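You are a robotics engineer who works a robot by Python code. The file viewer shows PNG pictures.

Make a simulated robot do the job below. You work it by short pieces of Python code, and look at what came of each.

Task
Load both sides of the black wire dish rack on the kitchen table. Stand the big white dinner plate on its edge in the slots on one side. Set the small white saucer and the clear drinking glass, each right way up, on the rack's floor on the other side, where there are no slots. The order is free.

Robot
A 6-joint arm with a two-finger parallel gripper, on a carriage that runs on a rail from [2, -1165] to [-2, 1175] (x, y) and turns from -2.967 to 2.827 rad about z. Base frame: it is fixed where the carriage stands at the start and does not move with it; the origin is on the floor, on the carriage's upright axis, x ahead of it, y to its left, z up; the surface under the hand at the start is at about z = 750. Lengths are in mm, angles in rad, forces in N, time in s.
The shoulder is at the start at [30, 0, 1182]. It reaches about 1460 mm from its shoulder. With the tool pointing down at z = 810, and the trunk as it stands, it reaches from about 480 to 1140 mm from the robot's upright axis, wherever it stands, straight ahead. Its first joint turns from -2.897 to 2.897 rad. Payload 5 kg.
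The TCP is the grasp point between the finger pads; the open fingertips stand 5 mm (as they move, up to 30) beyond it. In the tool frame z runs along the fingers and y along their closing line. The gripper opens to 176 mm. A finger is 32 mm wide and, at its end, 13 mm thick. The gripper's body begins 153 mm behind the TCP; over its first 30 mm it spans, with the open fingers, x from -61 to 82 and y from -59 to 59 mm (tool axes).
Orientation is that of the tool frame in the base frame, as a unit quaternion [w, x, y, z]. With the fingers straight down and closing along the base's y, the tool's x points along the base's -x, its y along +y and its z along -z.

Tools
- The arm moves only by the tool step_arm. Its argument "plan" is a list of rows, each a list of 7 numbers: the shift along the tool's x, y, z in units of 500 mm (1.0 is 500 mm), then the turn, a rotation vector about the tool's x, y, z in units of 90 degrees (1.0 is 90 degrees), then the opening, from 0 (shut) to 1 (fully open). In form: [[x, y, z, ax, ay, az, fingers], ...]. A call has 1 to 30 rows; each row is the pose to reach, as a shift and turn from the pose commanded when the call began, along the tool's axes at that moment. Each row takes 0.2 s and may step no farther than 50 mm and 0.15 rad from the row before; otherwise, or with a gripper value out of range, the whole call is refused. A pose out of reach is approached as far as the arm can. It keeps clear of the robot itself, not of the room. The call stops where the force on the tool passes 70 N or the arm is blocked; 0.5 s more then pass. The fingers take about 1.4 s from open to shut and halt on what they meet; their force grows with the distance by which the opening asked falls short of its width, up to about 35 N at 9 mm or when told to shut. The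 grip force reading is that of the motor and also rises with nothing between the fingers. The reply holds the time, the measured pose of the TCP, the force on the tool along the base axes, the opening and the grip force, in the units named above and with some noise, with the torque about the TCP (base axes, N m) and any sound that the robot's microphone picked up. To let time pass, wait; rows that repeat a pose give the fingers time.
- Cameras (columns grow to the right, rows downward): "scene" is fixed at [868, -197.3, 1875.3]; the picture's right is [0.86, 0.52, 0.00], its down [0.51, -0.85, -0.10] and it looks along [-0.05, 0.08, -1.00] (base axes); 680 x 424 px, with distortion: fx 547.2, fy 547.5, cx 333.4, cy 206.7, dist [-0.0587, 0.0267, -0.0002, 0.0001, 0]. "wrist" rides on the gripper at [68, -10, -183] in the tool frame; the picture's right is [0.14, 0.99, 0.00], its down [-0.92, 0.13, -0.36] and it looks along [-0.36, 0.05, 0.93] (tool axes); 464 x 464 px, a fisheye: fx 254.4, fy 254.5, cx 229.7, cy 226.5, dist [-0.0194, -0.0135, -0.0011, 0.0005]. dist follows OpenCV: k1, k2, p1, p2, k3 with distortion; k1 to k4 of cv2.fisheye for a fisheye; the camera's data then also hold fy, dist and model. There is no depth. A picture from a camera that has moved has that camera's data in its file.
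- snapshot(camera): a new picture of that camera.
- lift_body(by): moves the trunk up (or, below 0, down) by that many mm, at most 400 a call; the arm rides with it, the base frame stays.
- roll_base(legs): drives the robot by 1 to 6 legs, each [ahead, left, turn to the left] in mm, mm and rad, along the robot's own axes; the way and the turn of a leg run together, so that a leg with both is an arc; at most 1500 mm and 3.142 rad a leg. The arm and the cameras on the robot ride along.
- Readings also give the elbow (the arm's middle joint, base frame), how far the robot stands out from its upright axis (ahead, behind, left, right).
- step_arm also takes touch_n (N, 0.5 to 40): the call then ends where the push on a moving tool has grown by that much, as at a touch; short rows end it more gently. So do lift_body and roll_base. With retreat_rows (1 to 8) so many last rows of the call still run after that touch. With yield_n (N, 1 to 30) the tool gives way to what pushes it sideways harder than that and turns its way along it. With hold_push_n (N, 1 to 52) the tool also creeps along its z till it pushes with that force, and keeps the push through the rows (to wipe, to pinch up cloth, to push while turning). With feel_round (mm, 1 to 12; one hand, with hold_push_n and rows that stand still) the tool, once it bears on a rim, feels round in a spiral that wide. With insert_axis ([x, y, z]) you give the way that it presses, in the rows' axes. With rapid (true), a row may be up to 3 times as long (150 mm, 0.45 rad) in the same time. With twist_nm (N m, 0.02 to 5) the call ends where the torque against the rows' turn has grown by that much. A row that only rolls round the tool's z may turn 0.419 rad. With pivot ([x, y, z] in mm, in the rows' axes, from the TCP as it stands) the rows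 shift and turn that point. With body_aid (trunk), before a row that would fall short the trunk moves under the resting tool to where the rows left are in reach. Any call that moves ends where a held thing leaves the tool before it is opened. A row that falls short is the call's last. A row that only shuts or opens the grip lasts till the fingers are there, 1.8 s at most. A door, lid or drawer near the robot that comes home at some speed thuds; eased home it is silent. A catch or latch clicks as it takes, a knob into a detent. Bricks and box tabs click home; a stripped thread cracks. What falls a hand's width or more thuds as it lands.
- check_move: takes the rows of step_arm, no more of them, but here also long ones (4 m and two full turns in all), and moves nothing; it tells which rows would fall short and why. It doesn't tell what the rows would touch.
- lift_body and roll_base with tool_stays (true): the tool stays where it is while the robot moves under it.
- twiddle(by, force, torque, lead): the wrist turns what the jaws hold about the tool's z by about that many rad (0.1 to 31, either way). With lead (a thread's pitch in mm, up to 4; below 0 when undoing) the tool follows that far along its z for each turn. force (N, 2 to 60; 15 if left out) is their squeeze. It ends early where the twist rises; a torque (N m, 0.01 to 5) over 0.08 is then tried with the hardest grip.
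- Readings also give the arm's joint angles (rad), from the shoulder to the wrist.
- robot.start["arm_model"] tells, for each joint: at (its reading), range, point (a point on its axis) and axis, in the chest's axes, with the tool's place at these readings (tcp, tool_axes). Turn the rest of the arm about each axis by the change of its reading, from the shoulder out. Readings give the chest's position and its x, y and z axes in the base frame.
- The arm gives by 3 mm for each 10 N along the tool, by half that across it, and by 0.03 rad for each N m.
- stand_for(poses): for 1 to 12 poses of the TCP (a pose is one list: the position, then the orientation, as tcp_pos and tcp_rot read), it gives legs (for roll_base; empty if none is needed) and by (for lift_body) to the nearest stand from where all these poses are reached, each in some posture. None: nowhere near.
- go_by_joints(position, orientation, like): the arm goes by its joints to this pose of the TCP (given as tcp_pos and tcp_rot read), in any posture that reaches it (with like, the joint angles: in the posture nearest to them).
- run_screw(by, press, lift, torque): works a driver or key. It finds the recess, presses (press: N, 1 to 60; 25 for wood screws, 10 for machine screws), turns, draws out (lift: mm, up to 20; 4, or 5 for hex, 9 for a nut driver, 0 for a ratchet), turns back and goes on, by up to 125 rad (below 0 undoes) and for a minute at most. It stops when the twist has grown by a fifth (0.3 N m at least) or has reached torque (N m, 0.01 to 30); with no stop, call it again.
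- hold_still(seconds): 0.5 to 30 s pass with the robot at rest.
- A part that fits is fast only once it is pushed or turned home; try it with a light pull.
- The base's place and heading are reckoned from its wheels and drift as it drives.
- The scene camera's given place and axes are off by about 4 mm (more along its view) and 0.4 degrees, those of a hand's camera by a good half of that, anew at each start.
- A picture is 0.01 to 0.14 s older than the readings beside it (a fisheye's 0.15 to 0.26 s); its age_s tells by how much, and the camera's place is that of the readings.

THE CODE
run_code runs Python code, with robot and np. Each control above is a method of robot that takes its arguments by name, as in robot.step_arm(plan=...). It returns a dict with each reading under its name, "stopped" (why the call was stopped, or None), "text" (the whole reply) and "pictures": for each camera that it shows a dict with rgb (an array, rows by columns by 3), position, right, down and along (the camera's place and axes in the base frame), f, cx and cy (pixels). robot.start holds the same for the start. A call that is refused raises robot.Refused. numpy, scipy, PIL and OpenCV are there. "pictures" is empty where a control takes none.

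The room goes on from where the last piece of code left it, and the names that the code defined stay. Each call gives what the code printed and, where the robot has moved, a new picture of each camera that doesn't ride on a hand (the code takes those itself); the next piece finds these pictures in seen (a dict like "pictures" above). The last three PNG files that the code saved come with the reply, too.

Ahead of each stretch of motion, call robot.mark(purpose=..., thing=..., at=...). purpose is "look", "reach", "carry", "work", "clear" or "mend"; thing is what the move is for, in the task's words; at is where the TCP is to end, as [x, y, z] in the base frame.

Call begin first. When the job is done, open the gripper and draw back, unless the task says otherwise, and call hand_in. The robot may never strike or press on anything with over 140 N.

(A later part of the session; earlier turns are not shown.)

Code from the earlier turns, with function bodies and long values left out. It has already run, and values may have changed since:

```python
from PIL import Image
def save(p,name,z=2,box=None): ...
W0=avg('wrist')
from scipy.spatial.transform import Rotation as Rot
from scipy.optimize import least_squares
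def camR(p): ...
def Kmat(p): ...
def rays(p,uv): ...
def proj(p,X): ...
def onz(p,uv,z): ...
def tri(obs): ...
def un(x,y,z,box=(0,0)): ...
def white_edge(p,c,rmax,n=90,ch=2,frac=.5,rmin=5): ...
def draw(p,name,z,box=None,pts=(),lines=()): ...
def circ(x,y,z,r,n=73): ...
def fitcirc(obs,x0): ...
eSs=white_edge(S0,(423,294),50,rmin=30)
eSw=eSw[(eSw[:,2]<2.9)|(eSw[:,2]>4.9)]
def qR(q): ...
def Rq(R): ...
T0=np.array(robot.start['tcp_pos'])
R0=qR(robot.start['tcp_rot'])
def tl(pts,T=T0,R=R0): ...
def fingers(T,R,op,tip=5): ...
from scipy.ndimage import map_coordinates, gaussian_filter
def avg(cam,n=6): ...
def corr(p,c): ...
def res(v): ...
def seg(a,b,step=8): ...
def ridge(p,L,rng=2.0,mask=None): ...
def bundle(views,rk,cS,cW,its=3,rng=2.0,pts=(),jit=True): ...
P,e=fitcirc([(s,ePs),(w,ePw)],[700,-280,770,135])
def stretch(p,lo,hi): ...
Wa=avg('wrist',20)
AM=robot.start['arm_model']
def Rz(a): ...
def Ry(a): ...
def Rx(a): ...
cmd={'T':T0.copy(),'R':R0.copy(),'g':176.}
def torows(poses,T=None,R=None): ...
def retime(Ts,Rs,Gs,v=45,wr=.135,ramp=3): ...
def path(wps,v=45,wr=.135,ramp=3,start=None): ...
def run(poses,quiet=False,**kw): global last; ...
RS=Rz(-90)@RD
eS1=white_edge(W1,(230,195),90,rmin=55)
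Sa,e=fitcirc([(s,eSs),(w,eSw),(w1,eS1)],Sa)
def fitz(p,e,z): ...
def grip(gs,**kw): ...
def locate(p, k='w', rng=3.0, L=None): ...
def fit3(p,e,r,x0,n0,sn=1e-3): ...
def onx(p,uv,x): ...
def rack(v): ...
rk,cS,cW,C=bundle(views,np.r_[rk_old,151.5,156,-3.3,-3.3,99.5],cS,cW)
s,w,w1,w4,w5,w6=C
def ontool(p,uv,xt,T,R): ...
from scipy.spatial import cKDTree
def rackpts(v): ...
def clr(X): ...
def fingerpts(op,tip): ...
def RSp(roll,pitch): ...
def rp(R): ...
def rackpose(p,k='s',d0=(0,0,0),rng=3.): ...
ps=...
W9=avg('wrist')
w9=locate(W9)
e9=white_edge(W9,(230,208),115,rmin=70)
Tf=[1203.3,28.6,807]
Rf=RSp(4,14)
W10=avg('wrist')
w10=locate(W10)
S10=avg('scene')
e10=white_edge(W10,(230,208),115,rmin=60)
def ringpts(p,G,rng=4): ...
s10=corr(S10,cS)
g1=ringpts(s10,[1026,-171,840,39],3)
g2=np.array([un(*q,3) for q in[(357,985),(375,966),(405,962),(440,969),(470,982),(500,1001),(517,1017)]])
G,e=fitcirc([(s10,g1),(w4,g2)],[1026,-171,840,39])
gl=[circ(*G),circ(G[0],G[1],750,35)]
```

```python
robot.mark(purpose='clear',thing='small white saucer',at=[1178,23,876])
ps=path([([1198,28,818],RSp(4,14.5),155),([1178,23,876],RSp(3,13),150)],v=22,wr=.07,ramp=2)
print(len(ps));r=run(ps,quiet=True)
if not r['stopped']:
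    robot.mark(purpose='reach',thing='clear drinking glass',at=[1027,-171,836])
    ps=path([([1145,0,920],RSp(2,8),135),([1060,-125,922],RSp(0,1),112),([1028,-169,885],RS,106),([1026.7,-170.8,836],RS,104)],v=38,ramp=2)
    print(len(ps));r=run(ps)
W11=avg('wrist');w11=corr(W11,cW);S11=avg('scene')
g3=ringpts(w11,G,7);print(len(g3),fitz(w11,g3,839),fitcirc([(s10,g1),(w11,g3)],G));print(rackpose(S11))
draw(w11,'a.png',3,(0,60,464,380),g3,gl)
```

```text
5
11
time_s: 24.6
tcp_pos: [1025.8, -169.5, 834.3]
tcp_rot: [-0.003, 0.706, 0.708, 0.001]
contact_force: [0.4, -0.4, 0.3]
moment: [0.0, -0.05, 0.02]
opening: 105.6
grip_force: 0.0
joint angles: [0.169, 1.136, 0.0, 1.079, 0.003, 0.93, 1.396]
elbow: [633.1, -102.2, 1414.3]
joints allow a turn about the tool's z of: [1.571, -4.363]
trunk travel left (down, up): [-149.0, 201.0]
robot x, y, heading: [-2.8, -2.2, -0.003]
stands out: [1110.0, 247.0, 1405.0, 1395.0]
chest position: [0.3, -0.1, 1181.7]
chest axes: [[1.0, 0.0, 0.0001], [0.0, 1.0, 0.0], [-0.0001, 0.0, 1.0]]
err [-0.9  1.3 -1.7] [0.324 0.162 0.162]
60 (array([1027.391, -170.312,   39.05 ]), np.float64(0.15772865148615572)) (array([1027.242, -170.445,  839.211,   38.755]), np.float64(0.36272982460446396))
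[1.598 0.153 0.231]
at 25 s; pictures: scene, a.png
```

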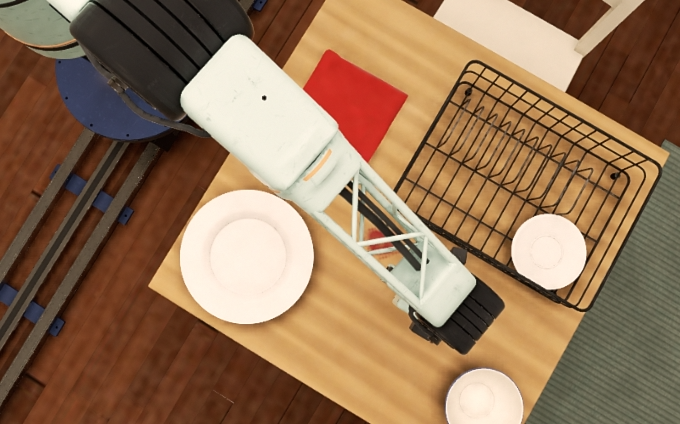

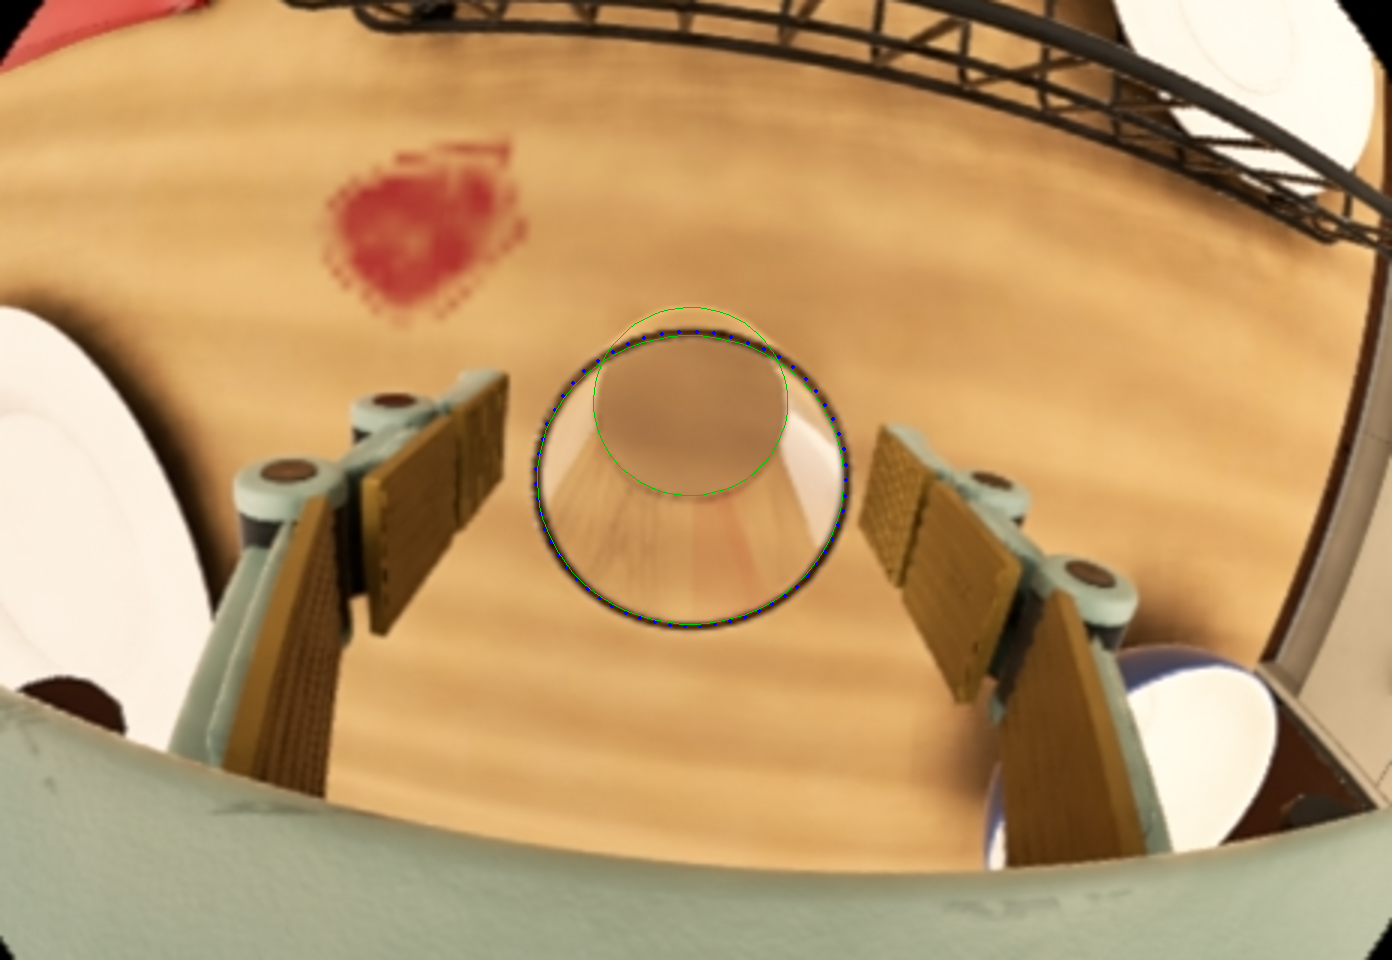

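```python
rk[:3]+=rackpose(S11);RP,RR=rackpts(rk);tree=cKDTree(RP)
r=grip([86,80,73])
```

```text
time_s: 26.2
tcp_pos: [1026.0, -169.5, 834.0]
tcp_rot: [-0.003, 0.706, 0.708, 0.0]
contact_force: [-0.4, 0.8, 0.4]
mean force: [0.24, 0.01, -0.01]
moment: [-0.03, 0.03, -0.03]
opening: 77.9
grip_force: 17.0
joint angles: [0.169, 1.138, 0.0, 1.075, 0.003, 0.932, 1.396]
elbow: [633.1, -102.2, 1414.3]
joints allow a turn about the tool's z of: [1.571, -4.363]
trunk travel left (down, up): [-149.0, 201.0]
robot x, y, heading: [-2.8, -2.2, -0.003]
stands out: [1095.0, 247.0, 1405.0, 1395.0]
chest position: [0.4, -0.1, 1181.6]
chest axes: [[1.0, 0.0, 0.0], [0.0, 1.0, 0.0], [0.0, 0.0, 1.0]]
err [-0.7  1.3 -2. ] [0.243 0.243 0.162]
at 26 s; pictures: scene
```

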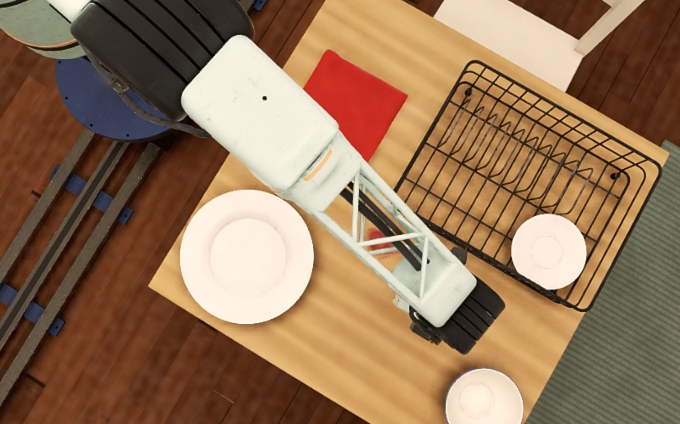

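```python
robot.mark(purpose='carry',thing='clear drinking glass',at=[1081,21,855])
ps=path([([1029,-165,915],RS,73),([1042,-115,982],RS,73),([1070,-10,984],RS,73),([1080,20,935],RS,73),([1081,21,866],RS,73)],v=36)
gp=np.vstack([circ(0,0,z,35+(86-z)/18,80) for z in range(0,87,5)])
print(len(ps),[clr(tl(gp,t,R))[0] for t,R,g in ps]);r=run(ps)
W12=avg('wrist');w12=locate(W12)
g4=ringpts(w12,[1082,20,871,39],7);print(len(g4),fit3(w12,g4,38.9,[1082,20,871],[0,0,1.],3.))
draw(w12,'a.png',3,(0,0,464,380),g4,rack(rk))
```

```text
14 [80.0, 76.0, 74.6, 68.6, 52.9, 36.2, 26.0, 26.6, 26.9, 25.8, 32.4, 31.3, 18.9, 10.1]
STOPPED stopped in row 6: the held thing left the tool; the commanded pose is now the measured one
time_s: 27.9
tcp_pos: [1039.4, -126.1, 973.7]
tcp_rot: [-0.001, 0.706, 0.708, -0.001]
contact_force: [0.2, 0.6, -0.4]
moment: [0.02, -0.01, 0.02]
opening: 72.6
grip_force: 0.0
joint angles: [0.122, 1.025, 0.0, 1.018, -0.002, 1.101, 1.445]
elbow: [603.4, -70.1, 1479.9]
joints allow a turn about the tool's z of: [1.571, -4.363]
trunk travel left (down, up): [-149.0, 201.0]
robot x, y, heading: [-2.8, -2.2, -0.003]
stands out: [1106.0, 247.0, 1405.0, 1395.0]
chest position: [0.4, -0.2, 1181.5]
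chest axes: [[1.0, -0.0002, 0.0], [0.0002, 1.0, 0.0], [0.0, 0.0, 1.0]]
stopped in row 6: the held thing left the tool; the commanded pose is now the measured one
err [0. 0. 0.] [0. 0. 0.]
loc 352 [-0.044  0.106  0.067  0.612 -1.634 -1.251]
17 (array([1086.967,   27.32 ,  854.432]), array([-0.019, -0.049,  0.999]), np.float64(2.693773103200767))
at 28 s; pictures: scene, a.png
```

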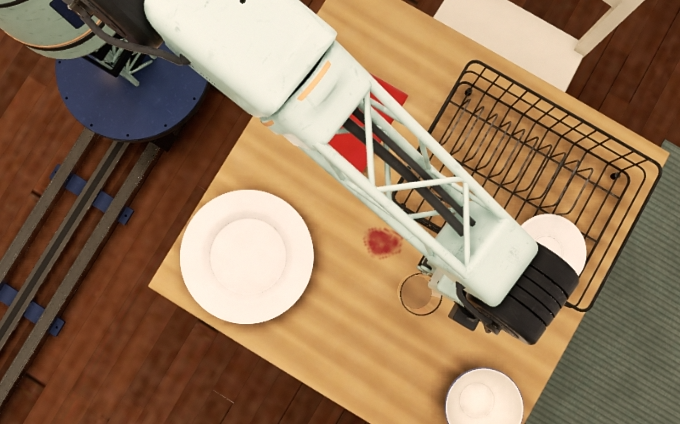

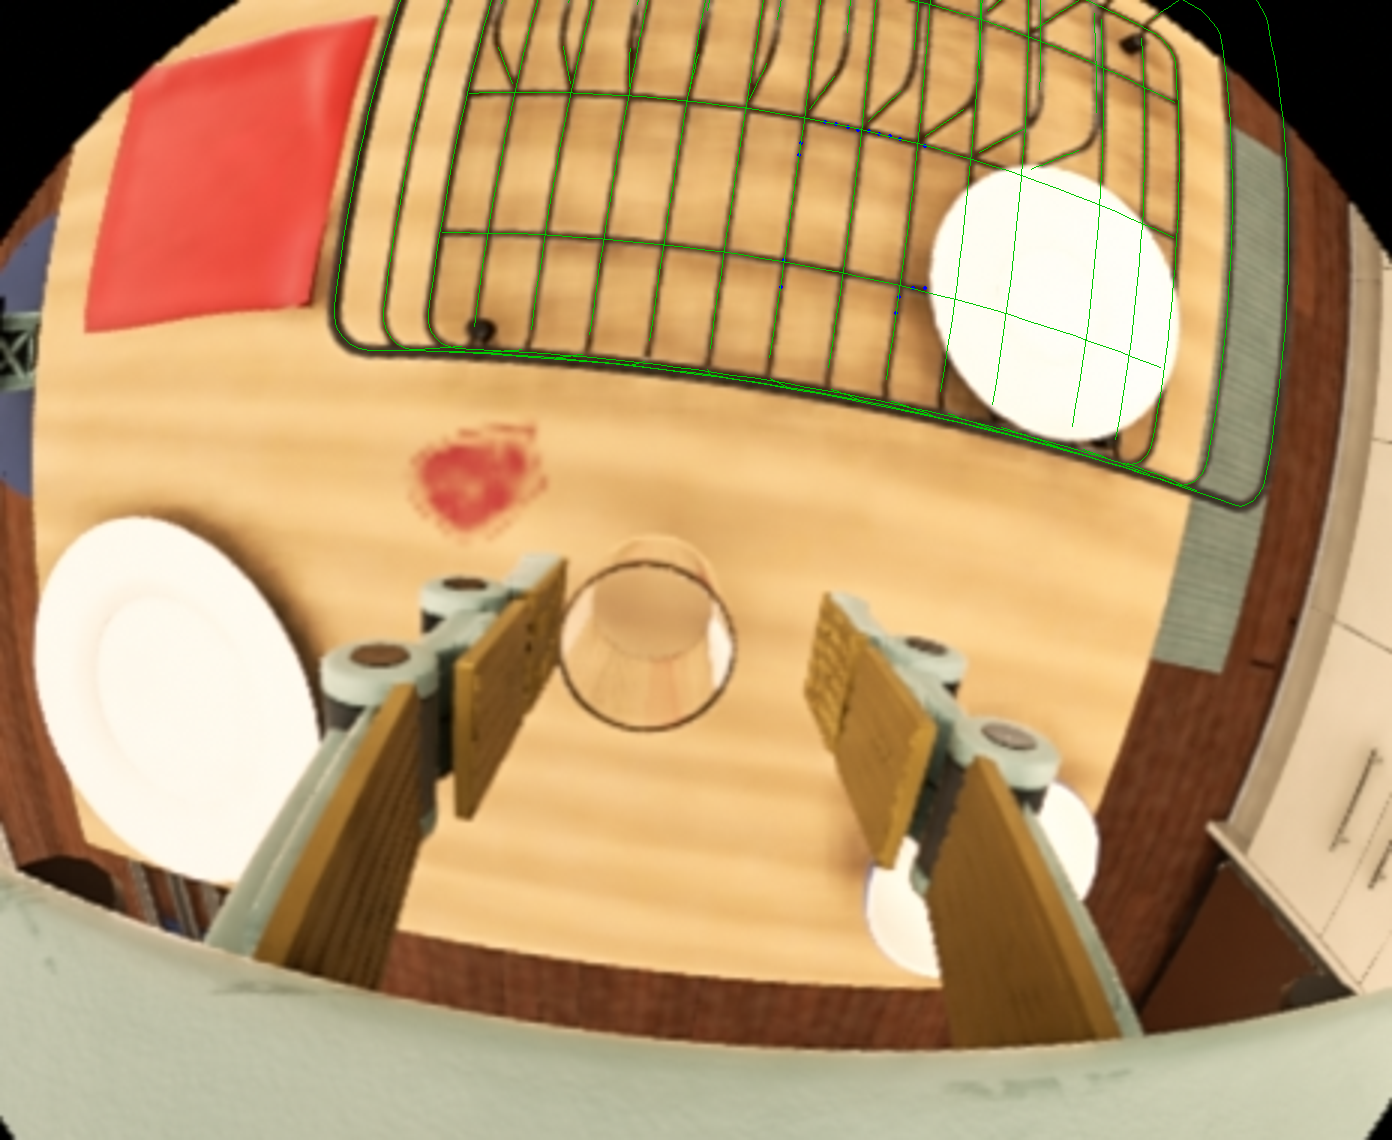

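```python
S12=avg('scene');s12=corr(S12,cS)
ga=ringpts(s12,G,3);gb=ringpts(w12,G,6)
print(len(ga),fitz(s12,ga,839),fitz(s10,g1,839));print(len(gb),fitz(w12,gb,839))
for t,R,g in ps[:7]:print(t)
print({k:v for k,v in r.items() if k not in('pictures','text')})
save(W12,'a.png',8,(130,160,330,300));save(S12,'b.png',10,(385,250,475,330))
```

```text
45 (array([1026.684, -171.452,   38.512]), np.float64(0.581985162083933)) (array([1027.119, -170.652,   38.506]), np.float64(0.21418256757117143))
49 (array([1026.794, -170.697,   38.559]), np.float64(0.21153278398386544))
[1026.732 -170.725  844.886]
[1027.129 -169.769  869.142]
[1028.342 -166.727  902.141]
[1030.787 -158.776  935.274]
[1035.31  -141.134  964.255]
[1042.313 -113.806  982.06 ]
[1050.896  -80.578  983.139]
{'stopped': 'stopped in row 6: the held thing left the tool; the commanded pose is now the measured one', 'time_s': 27.9, 'tcp_pos': [1039.4, -126.1, 973.7], 'tcp_rot': [-0.001, 0.706, 0.708, -0.001], 'contact_force': [0.2, 0.6, -0.4], 'moment': [0.02, -0.01, 0.02], 'opening': 72.6, 'grip_force': 0.0, 'joint angles': [0.122, 1.025, 0.0, 1.018, -0.002, 1.101, 1.445], 'elbow': [603.4, -70.1, 1479.9], "joints allow a turn about the tool's z of": [1.571, -4.363], 'trunk travel left (down, up)': [-149.0, 201.0], 'robot x, y, heading': [-2.8, -2.2, -0.003], 'stands out': [1106.0, 247.0, 1405.0, 1395.0], 'chest position': [0.4, -0.2, 1181.5], 'chest axes': [[1.0, -0.0002, 0.0], [0.0002, 1.0, 0.0], [0.0, 0.0, 1.0]], 'stopped in row 6': 'the held thing left the tool; the commanded pose is now the measured one'}
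at 28 s; pictures: a.png, b.png
```

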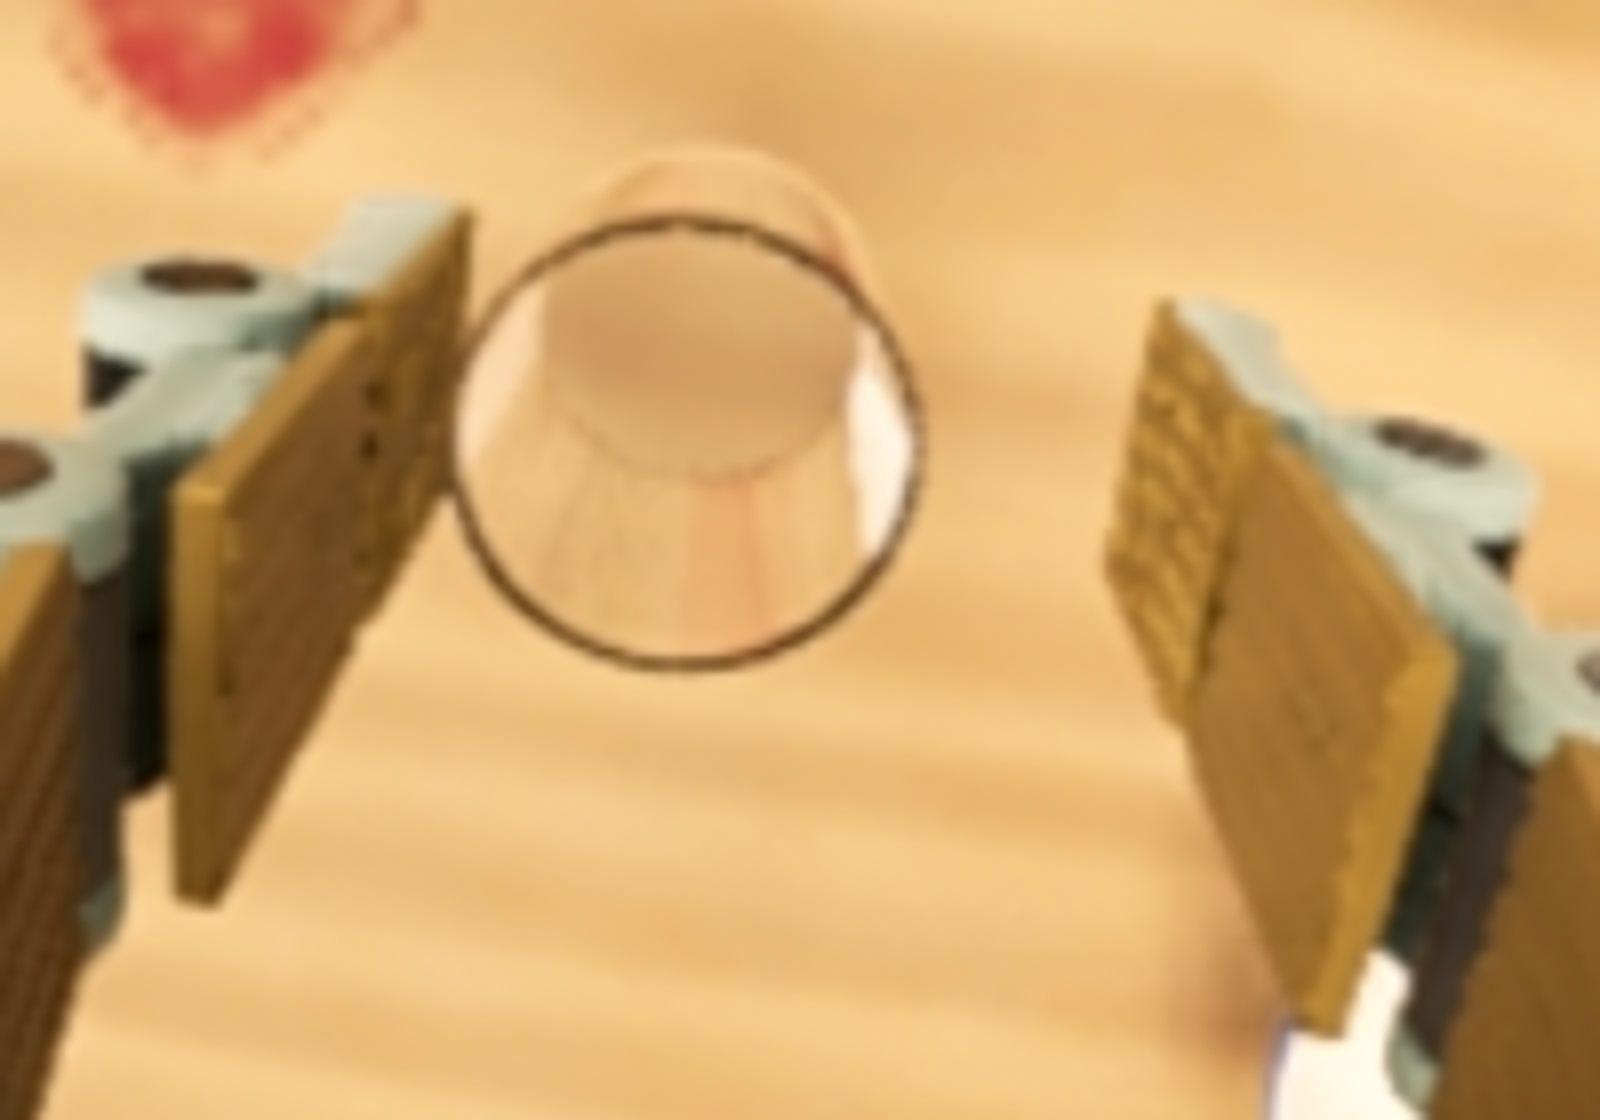

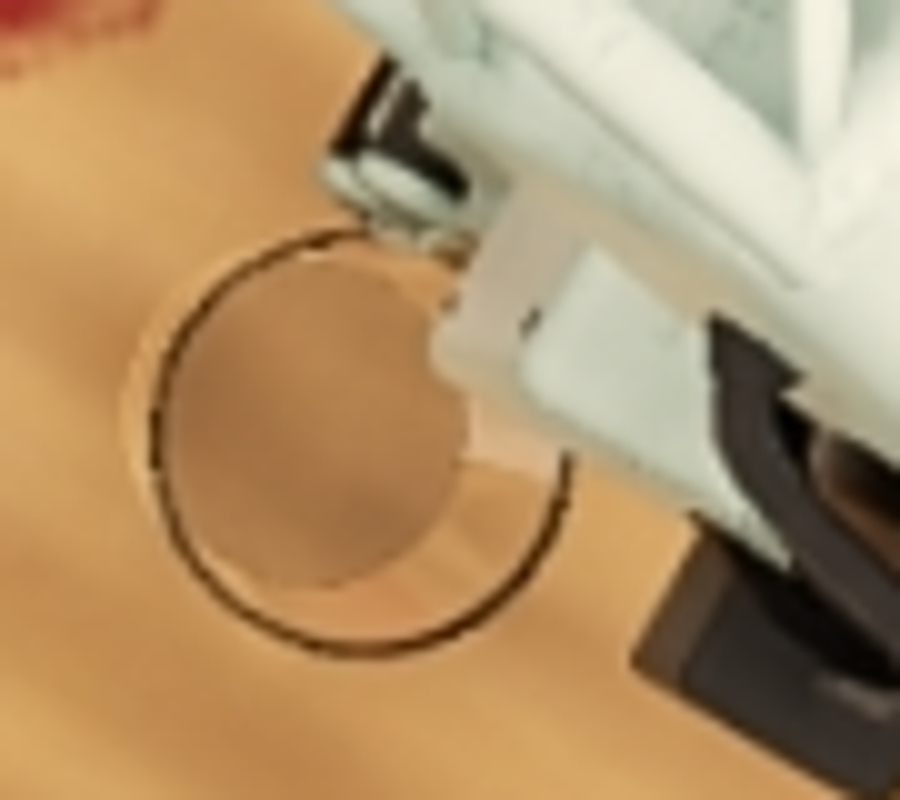

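```python
T=np.array(r['tcp_pos']);R=qR(r['tcp_rot']);wt=corr(W12,cW)
def sym(obs,x0):
    f=least_squares(lambda v:np.concatenate([proj(wt,tl([[sx*v[0]+v[3],sy*v[1]+v[4],v[2]]],T,R))[0]-un(*q,8,(130,160)) for (sx,sy),q in obs]+[v[3:]*2]),x0+[0,0]);return f.x,np.std(f.fun)
print('mid top',sym([((1,-1),(222,490)),((-1,-1),(218,905)),((1,1),(1415,660)),((-1,1),(1300,1030))],[16,36,-60]))
print('tip',sym([((1,-1),(472,212)),((1,1),(1163,303)),((-1,1),(1105,565))],[16,36,28]))
print('distal end',sym([((1,-1),(385,310)),((-1,-1),(378,620)),((1,1),(1238,412)),((-1,1),(1180,722))],[16,36,-15]))
```

```text
mid top (array([ 15.289,  39.03 , -62.845,  -0.03 ,  -0.219]), np.float64(0.5080418046470121))
tip (array([15.077, 36.548, 25.785, -0.013, -0.095]), np.float64(0.2171889299120798))
distal end (array([ 14.944,  37.504, -12.939,  -0.019,  -0.14 ]), np.float64(0.6345488432992656))
at 28 s; pictures: none, as the robot has not moved
```

```python
robot.mark(purpose='mend',thing='clear drinking glass',at=[1027,-171,819])
cmd['g']=90
ps=path([([1028.5,-165,900],RS,102),([1026.9,-171,870],RS,102),([1026.9,-171.3,819],RS,100)],v=28,ramp=2)
print(len(ps));r=run(ps,quiet=True)
if not r['stopped']:
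    r=grip([84,76,64])
    W13=avg('wrist',2)
    robot.mark(purpose='carry',thing='clear drinking glass',at=[1081,21,840])
    r=run([([1026.9,-171.3,z],RS,64) for z in(820.5,824,828.5,832,833.5)])
    W14=avg('wrist',2)
    T=np.array(r['tcp_pos'])
    for Wx,z in((W13,839),(W14,853)):
        wx=corr(Wx,cW);gx=ringpts(wx,[1027,-171,z,39],8);print(len(gx),fit3(wx,gx,38.8,[1027,-171,z],[0,0,1.],3.))
    Image.fromarray(np.vstack([W13['rgb'][130:340,80:380],W14['rgb'][130:340,80:380]])).resize((900,1260),Image.BICUBIC).save('a.png')
```

```text
8
time_s: 31.4
tcp_pos: [1027.6, -168.4, 818.4]
tcp_rot: [-0.001, 0.706, 0.709, 0.0]
contact_force: [-0.8, 0.4, 0.2]
mean force: [-0.36, 0.21, 0.13]
moment: [0.01, -0.03, -0.03]
opening: 77.3
grip_force: 32.9
joint angles: [0.168, 1.155, 0.0, 1.07, 0.0, 0.916, 1.4]
elbow: [633.3, -100.4, 1403.3]
joints allow a turn about the tool's z of: [1.571, -4.363]
trunk travel left (down, up): [-149.0, 201.0]
robot x, y, heading: [-2.8, -2.2, -0.003]
stands out: [1096.0, 247.0, 1405.0, 1395.0]
chest position: [0.4, -0.1, 1181.6]
chest axes: [[1.0, 0.0, 0.0], [0.0, 1.0, 0.0], [0.0, 0.0, 1.0]]
err [ 0.7  2.9 -0.6] [0.081 0.081 0.243]
time_s: 32.9
tcp_pos: [1027.9, -171.2, 833.7]
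tcp_rot: [-0.001, 0.706, 0.709, 0.0]
contact_force: [0.1, -0.5, -3.3]
moment: [-0.01, -0.02, 0.02]
opening: 77.3
grip_force: 32.9
joint angles: [0.169, 1.138, 0.0, 1.075, 0.0, 0.93, 1.398]
elbow: [627.8, -102.9, 1411.7]
joints allow a turn about the tool's z of: [1.571, -4.363]
trunk travel left (down, up): [-149.0, 201.0]
robot x, y, heading: [-2.8, -2.2, -0.003]
stands out: [1095.0, 247.0, 1405.0, 1395.0]
chest position: [0.6, -0.1, 1181.6]
chest axes: [[1.0, 0.0, -0.0001], [0.0, 1.0, 0.0], [0.0001, 0.0, 1.0]]
err [1.  0.1 0.2] [0.081 0.081 0.243]
56 (array([1028.297, -171.897,  839.678]), array([0.001, 0.003, 1.   ]), np.float64(0.24455731642466255))
57 (array([1027.056, -171.837,  853.325]), array([-0.005,  0.005,  1.   ]), np.float64(0.3380164671726875))
at 33 s; pictures: scene, a.png
```

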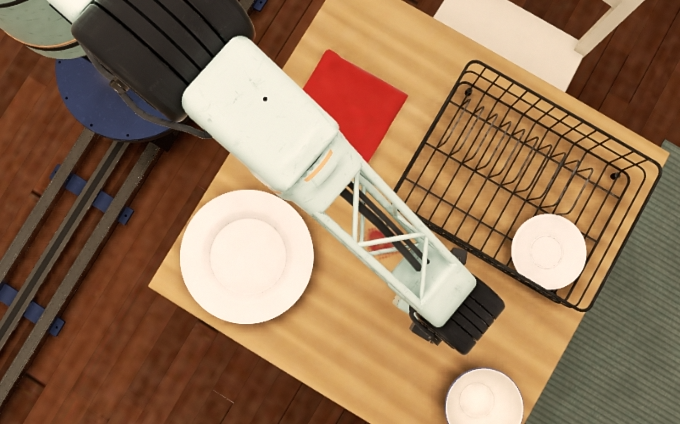

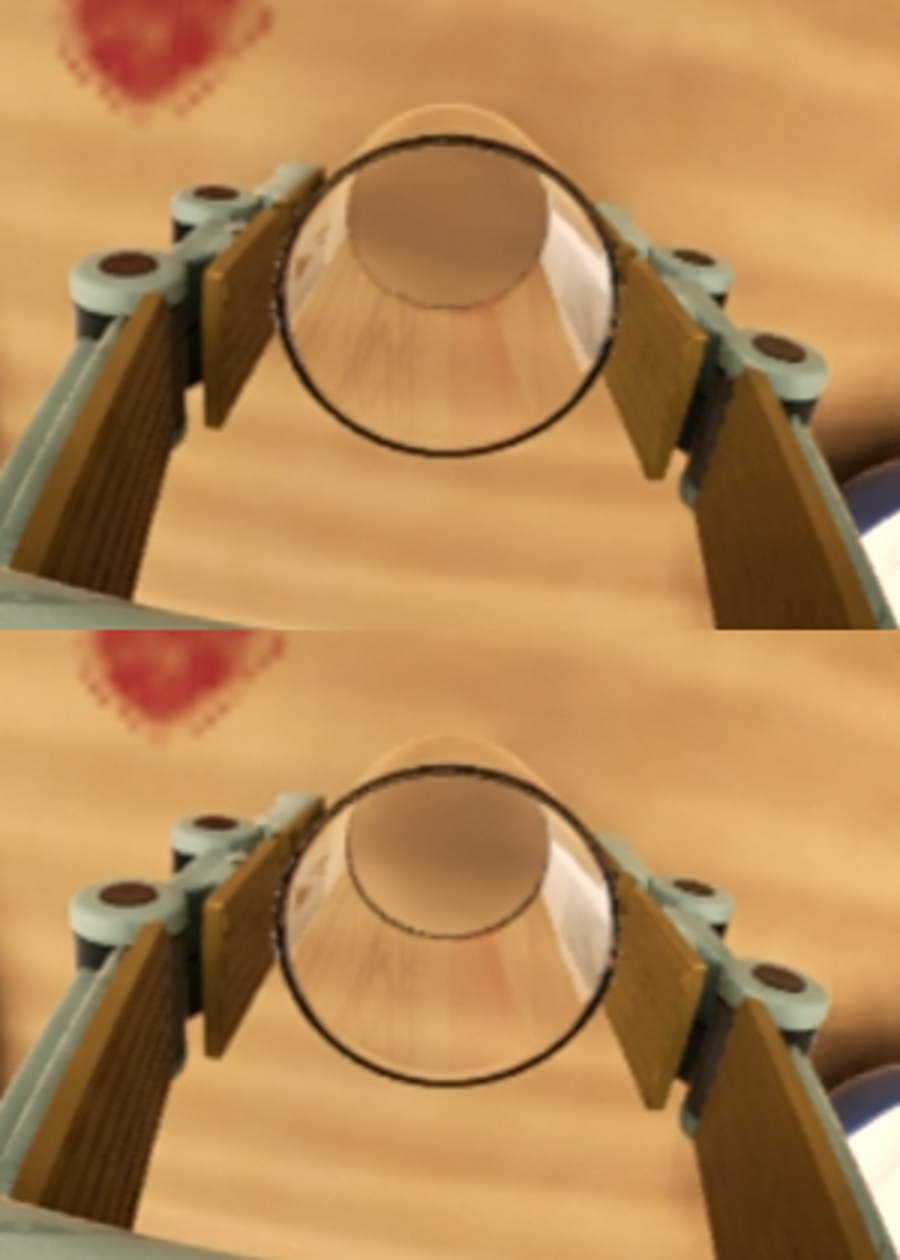

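```python
def intool(p,T,R):
    q=dict(p);q['position']=R.T@(np.array(p['position'])-T)
    for k in('right','down','along'):q[k]=R.T@np.array(p[k])
    return q
WT=intool(corr(W0,cW),T0,R0)
def wtool(p): q=dict(WT);q['rgb']=p['rgb'];return q
def gl_in(p):
    q=wtool(p);g=ringpts(q,[0,0,-21,39],8);return fit3(q,g,38.8,[0,0,-21],[0,0,1.],.01)[0]
print(gl_in(W13),gl_in(W14),gl_in(avg('wrist',1)))
ps=path([([1029,-166,900],RS,64),([1042,-115,963],RS,64),([1070,-10,965],RS,64),([1080,20,918],RS,64),([1081,21,848],RS,64)],v=26,ramp=5)
gp=np.vstack([circ(0,0,z,35+(70-z)/18,80) for z in range(-20,71,5)])
print(len(ps),[clr(tl(gp,t,R))[0] for t,R,g in ps])
if abs(gl_in(avg('wrist',1))[2]-gl_in(W13)[2])<2:
    r=run(ps)
    W15=avg('wrist',3);w15=locate(W15);print(gl_in(W15))
    g4=ringpts(w15,[1082,20,869,39],8);print(len(g4),fit3(w15,g4,38.8,[1082,20,869],[0,0,1.],1.))
    draw(w15,'a.png',3,(0,0,464,380),g4,rack(rk))
```

```text
[ -1.128  -0.285 -21.564] [ -1.069  -0.335 -21.678] [ -1.052  -0.345 -21.71 ]
19 [78.2, 77.0, 76.8, 75.6, 71.4, 60.6, 46.5, 31.2, 21.9, 22.4, 22.7, 23.2, 23.7, 31.1, 32.0, 31.1, 22.6, 11.0, 7.1]
time_s: 37.1
tcp_pos: [1081.7, 23.5, 847.8]
tcp_rot: [-0.001, 0.706, 0.709, 0.0]
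contact_force: [-0.2, 0.7, -2.2]
moment: [-0.02, 0.06, -0.01]
opening: 77.3
grip_force: 32.1
joint angles: [-0.023, 1.199, 0.0, 0.89, 0.0, 1.052, 1.588]
elbow: [654.3, 13.7, 1375.0]
joints allow a turn about the tool's z of: [1.396, -4.538]
trunk travel left (down, up): [-149.0, 201.0]
robot x, y, heading: [-2.8, -2.2, -0.003]
stands out: [1150.0, 247.0, 1405.0, 1395.0]
chest position: [0.5, -0.1, 1181.6]
chest axes: [[1.0, 0.0, -0.0001], [0.0, 1.0, 0.0], [0.0001, 0.0, 1.0]]
err [ 0.7  2.5 -0.2] [0.081 0.081 0.243]
loc 480 [ 0.033  0.05  -0.007 -0.272 -1.027  0.379]
[ -0.906  -0.407 -22.579]
49 (array([1080.858,   20.918,  869.203]), array([-0.005,  0.009,  1.   ]), np.float64(1.2753228198293802))
at 37 s; pictures: scene, a.png
```

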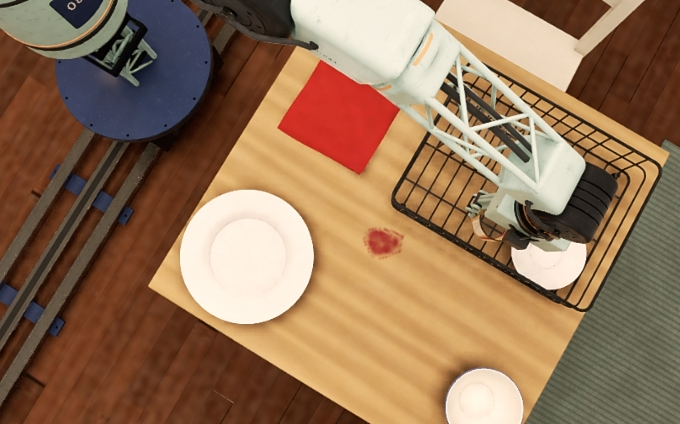

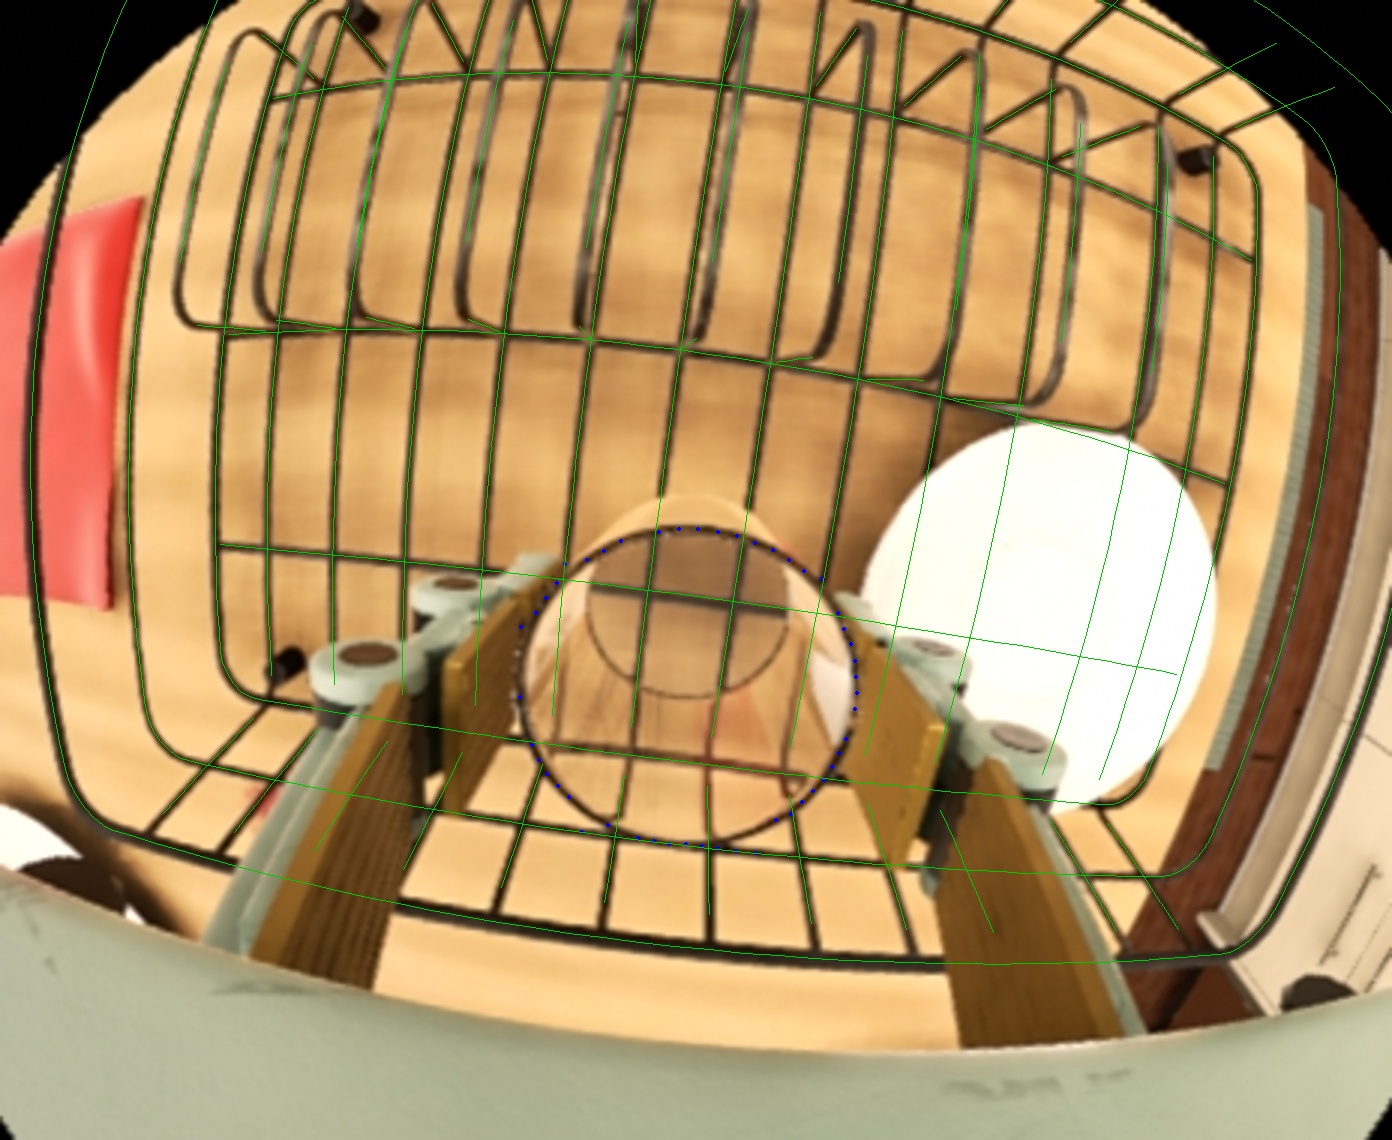

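```python
r=run([([1081.5,21,z],RS,64) for z in(845,842.5,840.5,839,837.5,836,834.5)],touch_n=3)
print(gl_in(avg('wrist',1)))
if r['stopped'] and r['tcp_pos'][2]<843.5:
    robot.mark(purpose='clear',thing='clear drinking glass',at=[1078,18,915])
    r=grip([78,86,98])
W16=avg('wrist',3);w16=locate(W16)
g4=ringpts(w16,[1081,21,861,39],4);print(len(g4),fit3(w16,g4,38.8,[1082,20,861],[0,0,1.],5.))
draw(w16,'a.png',3,(0,0,464,380),g4,[circ(1081,21,771,35)])
```

```text
STOPPED stopped in row 4: the force on the tool changed by as much as was asked; the commanded pose now lies on the row's line, as far along as the tool got
time_s: 38.5
tcp_pos: [1081.8, 21.9, 842.7]
tcp_rot: [-0.001, 0.706, 0.709, 0.0]
contact_force: [-0.5, 0.4, -2.3]
moment: [0.03, 0.03, -0.02]
opening: 77.3
grip_force: 33.0
joint angles: [-0.021, 1.206, 0.0, 0.888, 0.0, 1.051, 1.588]
elbow: [654.7, 13.6, 1370.7]
joints allow a turn about the tool's z of: [1.396, -4.538]
trunk travel left (down, up): [-149.0, 201.0]
robot x, y, heading: [-2.8, -2.2, -0.003]
stands out: [1150.0, 247.0, 1405.0, 1395.0]
chest position: [0.5, -0.1, 1181.6]
chest axes: [[1.0, 0.0, -0.0001], [0.0, 1.0, 0.0], [0.0001, 0.0, 1.0]]
stopped in row 4: the force on the tool changed by as much as was asked; the commanded pose now lies on the row's line, as far along as the tool got
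err [0. 0. 0.] [0. 0. 0.]
[ -0.926  -0.443 -22.936]
time_s: 39.6
tcp_pos: [1082.0, 21.9, 842.9]
tcp_rot: [-0.001, 0.706, 0.709, 0.0]
contact_force: [1.0, 0.3, -0.8]
mean force: [-0.29, -0.28, -0.51]
moment: [0.0, 0.01, 0.01]
opening: 97.7
grip_force: 0.0
joint angles: [-0.021, 1.206, 0.0, 0.888, 0.0, 1.049, 1.588]
elbow: [654.7, 13.6, 1370.7]
joints allow a turn about the tool's z of: [1.396, -4.538]
trunk travel left (down, up): [-149.0, 201.0]
robot x, y, heading: [-2.8, -2.2, -0.003]
stands out: [1161.0, 247.0, 1405.0, 1395.0]
chest position: [0.4, -0.1, 1181.6]
chest axes: [[1.0, 0.0, 0.0], [0.0, 1.0, 0.0], [0.0, 0.0, 1.0]]
err [0.2 0.  0.2] [0. 0. 0.]
loc 412 [-0.032  0.044  0.022  1.21  -0.029  0.394]
39 (array([1081.991,   19.905,  863.003]), array([0.009, 0.003, 1.   ]), np.float64(0.3570621255551785))
at 40 s; pictures: scene, a.png
```

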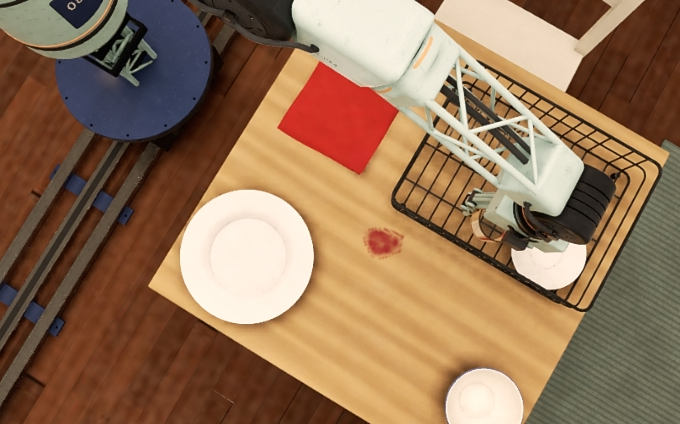

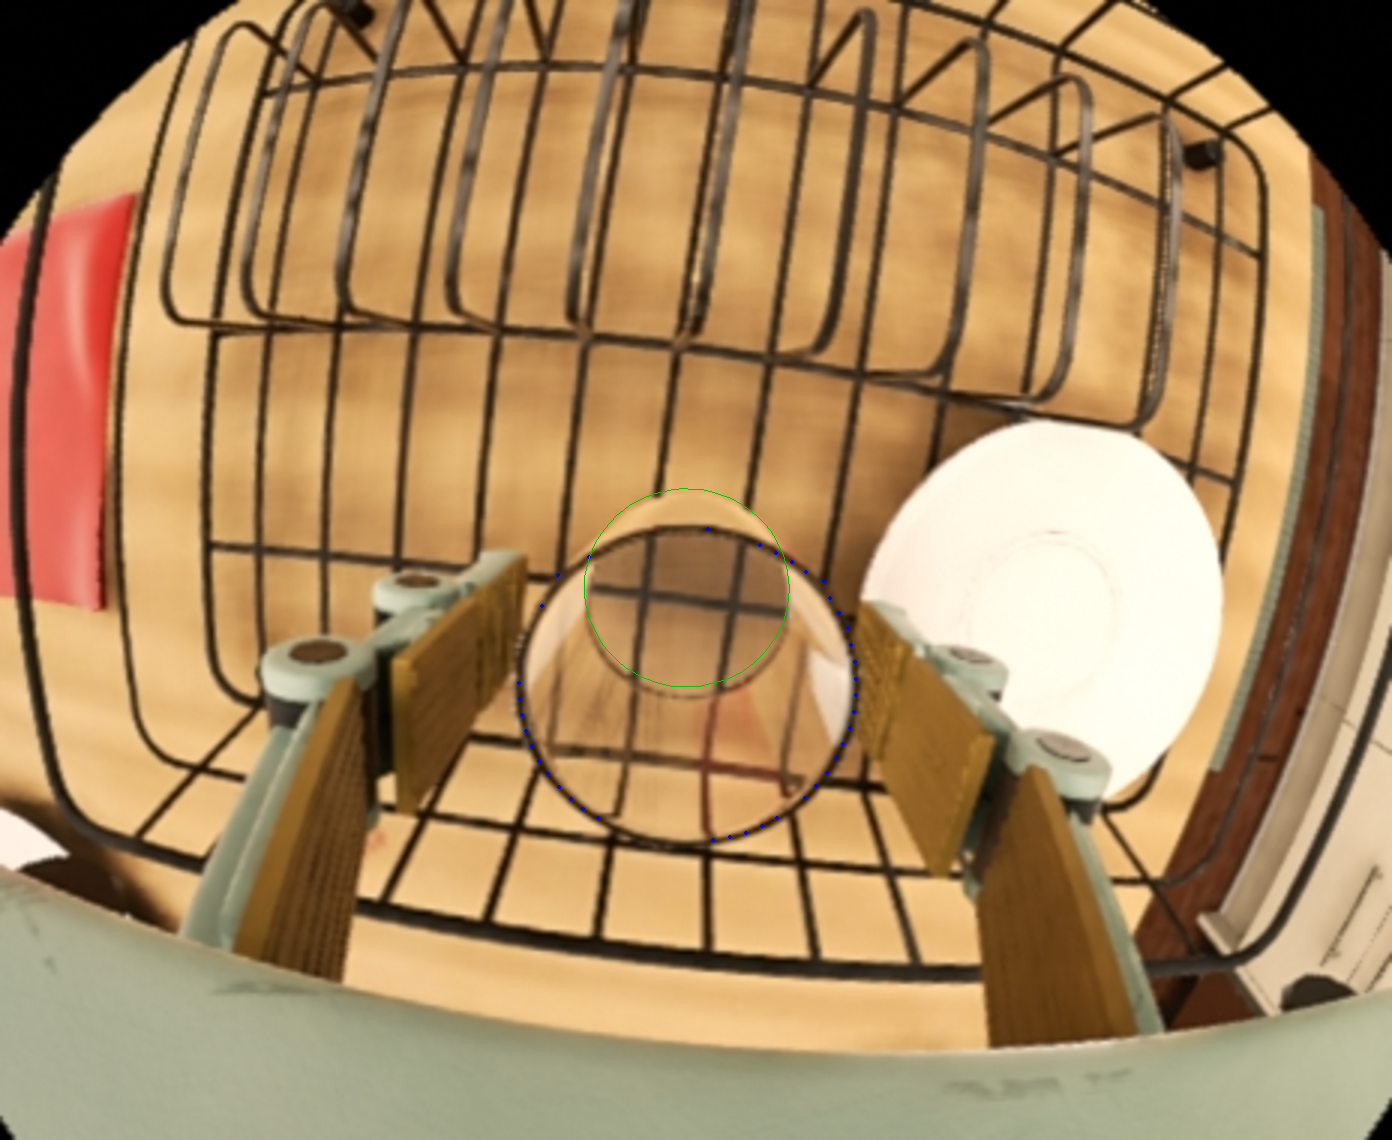

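```python
CH=np.array([0.4,-0.1,1181.6]);AT=np.array(AM['at']);AP=np.array(AM['point']);AX=np.array(AM['axis']);RG=np.array(AM['range'])
def fk(q,full=False):
    R=np.eye(3);t=np.zeros(3);J=[]
    for i in range(7):
        J.append(R@AP[i]+t+CH)
        if i==2: continue
        Ri=Rot.from_rotvec(AX[i]/np.linalg.norm(AX[i])*(q[i]-AT[i])).as_matrix();t=t+R@(AP[i]-Ri@AP[i]);R=R@Ri
    o=(R@np.array(AM['tcp'])+t+CH,R@np.array(AM['tool_axes']).T)
    return o+(np.array(J),) if full else o
def ik(T,R,q0):
    def res(v):
        t,r=fk(np.insert(v,2,0));return np.r_[(t-T)/300,Rot.from_matrix(r@R.T).as_rotvec()]
    f=least_squares(res,np.delete(np.array(q0,float),2));return np.insert(f.x,2,0),np.abs(f.fun).max()
def showik(ps,q=None):
    q=last['joint angles'] if q is None else q
    for t,R,g in ps:
        q,e=ik(np.array(t,float),R,q);J=fk(q,True)[2];print(np.round(t),q.round(2),'wrist',J[5].round(),'elb',J[3].round(),'LIM' if ((q<RG[:,0]-1e-6)|(q>RG[:,1]+1e-6)).any() or e>1e-3 else '')
    return q
print(fk(last['joint angles']))
def RP_(al,yaw=0): return Rz(yaw)@Ry(-(90-al))@RS
ps=path([([1080,20,905],RS,98),([1020,-40,945],RP_(84),90),([760,-230,915],RP_(52),65),([560,-280,850],RP_(26),50),([510,-284,797],RP_(14),44)],v=45,wr=.12)
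q=showik(ps);print(robot.check_move(plan=torows(ps+[([560,-284,775],RP_(14),40)]))['text'])
eP12=white_edge(W12,(58,232),80,rmin=25,n=120)
draw(w12,'a.png',8,(0,160,130,310),eP12,[circ(*P),circ(P[0],P[1],757,77)])
def stretch2(p,box):
    g=p['rgb'].astype(float)[...,1:].mean(2);m=np.percentile(g[box[1]:box[3],box[0]:box[2]],92);return stretch(p,m-22,m+3)
draw(stretch2(w12,(0,160,130,310)),'b.png',8,(0,160,130,310),lines=[circ(P[0],P[1],757,77)])
draw(stretch2(corr(Wa,cW),(15,30,130,165)),'c.png',8,(15,30,130,165),lines=[circ(P[0],P[1],757,77),circ(*P)])
```

```text
(array([1082.588,   21.969,  842.135]), array([[-0.004,  1.   , -0.001],
       [ 1.   ,  0.004, -0.   ],
       [-0.   , -0.001, -1.   ]]))
[1082.   22.  854.] [-0.02  1.19  0.    0.89  0.    1.06  1.59] wrist [1082.   21. 1187.] elb [ 651.   13. 1379.] 
[1081.   21.  885.] [-0.02  1.16  0.    0.89  0.    1.09  1.59] wrist [1081.   21. 1218.] elb [ 644.   12. 1398.] 
[1071.   10.  922.] [-0.01  1.1   0.    0.96 -0.    1.06  1.58] wrist [1066.   10. 1255.] elb [ 629.    6. 1437.] 
[1043.  -18.  940.] [0.02 1.01 0.   1.14 0.   0.93 1.55] wrist [1022.  -18. 1272.] elb [ 603.  -11. 1491.] 
[1012.  -47.  945.] [0.05 0.93 0.   1.32 0.01 0.78 1.51] wrist [ 972.  -47. 1276.] elb [ 577.  -28. 1534.] 
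[980. -76. 944.] [0.09 0.87 0.   1.48 0.03 0.61 1.47] wrist [ 919.  -76. 1271.] elb [ 553.  -45. 1568.] 
[ 948. -104.  941.] [0.12 0.81 0.   1.62 0.07 0.45 1.39] wrist [ 866. -104. 1264.] elb [ 530.  -62. 1594.] 
[ 916. -132.  938.] [0.17 0.77 0.   1.76 0.18 0.3  1.24] wrist [ 811. -132. 1254.] elb [ 510.  -81. 1615.] 
[ 883. -158.  934.] [0.21 0.74 0.   1.89 0.56 0.15 0.81] wrist [ 756. -158. 1242.] elb [ 492. -100. 1630.] 
[ 849. -182.  929.] [ 0.27  0.72  0.    2.01  1.89  0.12 -0.56] wrist [ 699. -182. 1227.] elb [ 477. -122. 1639.] 
[ 814. -204.  924.] [ 0.32  0.71  0.    2.12  2.48  0.27 -1.2 ] wrist [ 642. -204. 1209.] elb [ 466. -145. 1644.] 
[ 778. -223.  918.] [ 0.38  0.72  0.    2.23  2.62  0.45 -1.4 ] wrist [ 583. -223. 1188.] elb [ 458. -172. 1641.] 
[ 740. -237.  911.] [ 0.45  0.74  0.    2.33  2.66  0.64 -1.52] wrist [ 524. -237. 1165.] elb [ 455. -204. 1631.] 
[ 701. -250.  903.] [ 0.52  0.78  0.    2.43  2.65  0.84 -1.62] wrist [ 466. -250. 1139.] elb [ 455. -243. 1611.] 
[ 663. -260.  892.] [ 0.6   0.85  0.    2.51  2.62  1.04 -1.71] wrist [ 410. -260. 1109.] elb [ 456. -292. 1578.] 
[ 625. -269.  880.] [ 0.69  0.94  0.    2.58  2.56  1.25 -1.82] wrist [ 355. -269. 1075.] elb [ 454. -351. 1530.] LIM
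[ 589. -276.  865.] [ 0.79  1.05  0.    2.62  2.48  1.43 -1.94] wrist [ 303. -276. 1035.] elb [ 442. -418. 1464.] LIM
[ 556. -280.  847.] [ 0.9   1.18  0.    2.63  2.36  1.59 -2.08] wrist [ 255. -280.  989.] elb [ 417. -483. 1384.] LIM
[ 531. -283.  824.] [ 0.99  1.32  0.    2.61  2.23  1.7  -2.21] wrist [ 217. -283.  936.] elb [ 384. -534. 1300.] LIM
[ 515. -284.  804.] [ 1.05  1.41  0.    2.57  2.13  1.75 -2.29] wrist [ 195. -284.  893.] elb [ 355. -561. 1241.] LIM
[ 510. -284.  797.] [ 1.07  1.44  0.    2.55  2.09  1.77 -2.31] wrist [ 187. -284.  878.] elb [ 344. -569. 1220.] 
would fall short: row 16, 17, 18, 19, 20, 21, 22 (row 16: joint 3 at its end (1 is at the shoulder); short by 11.0 mm and 0.017 rad; another posture of the arm reaches the last pose; with body_aid the robot looks for a place from which the rows are in reach)
at 40 s; pictures: scene, a.png, b.png, c.png
```

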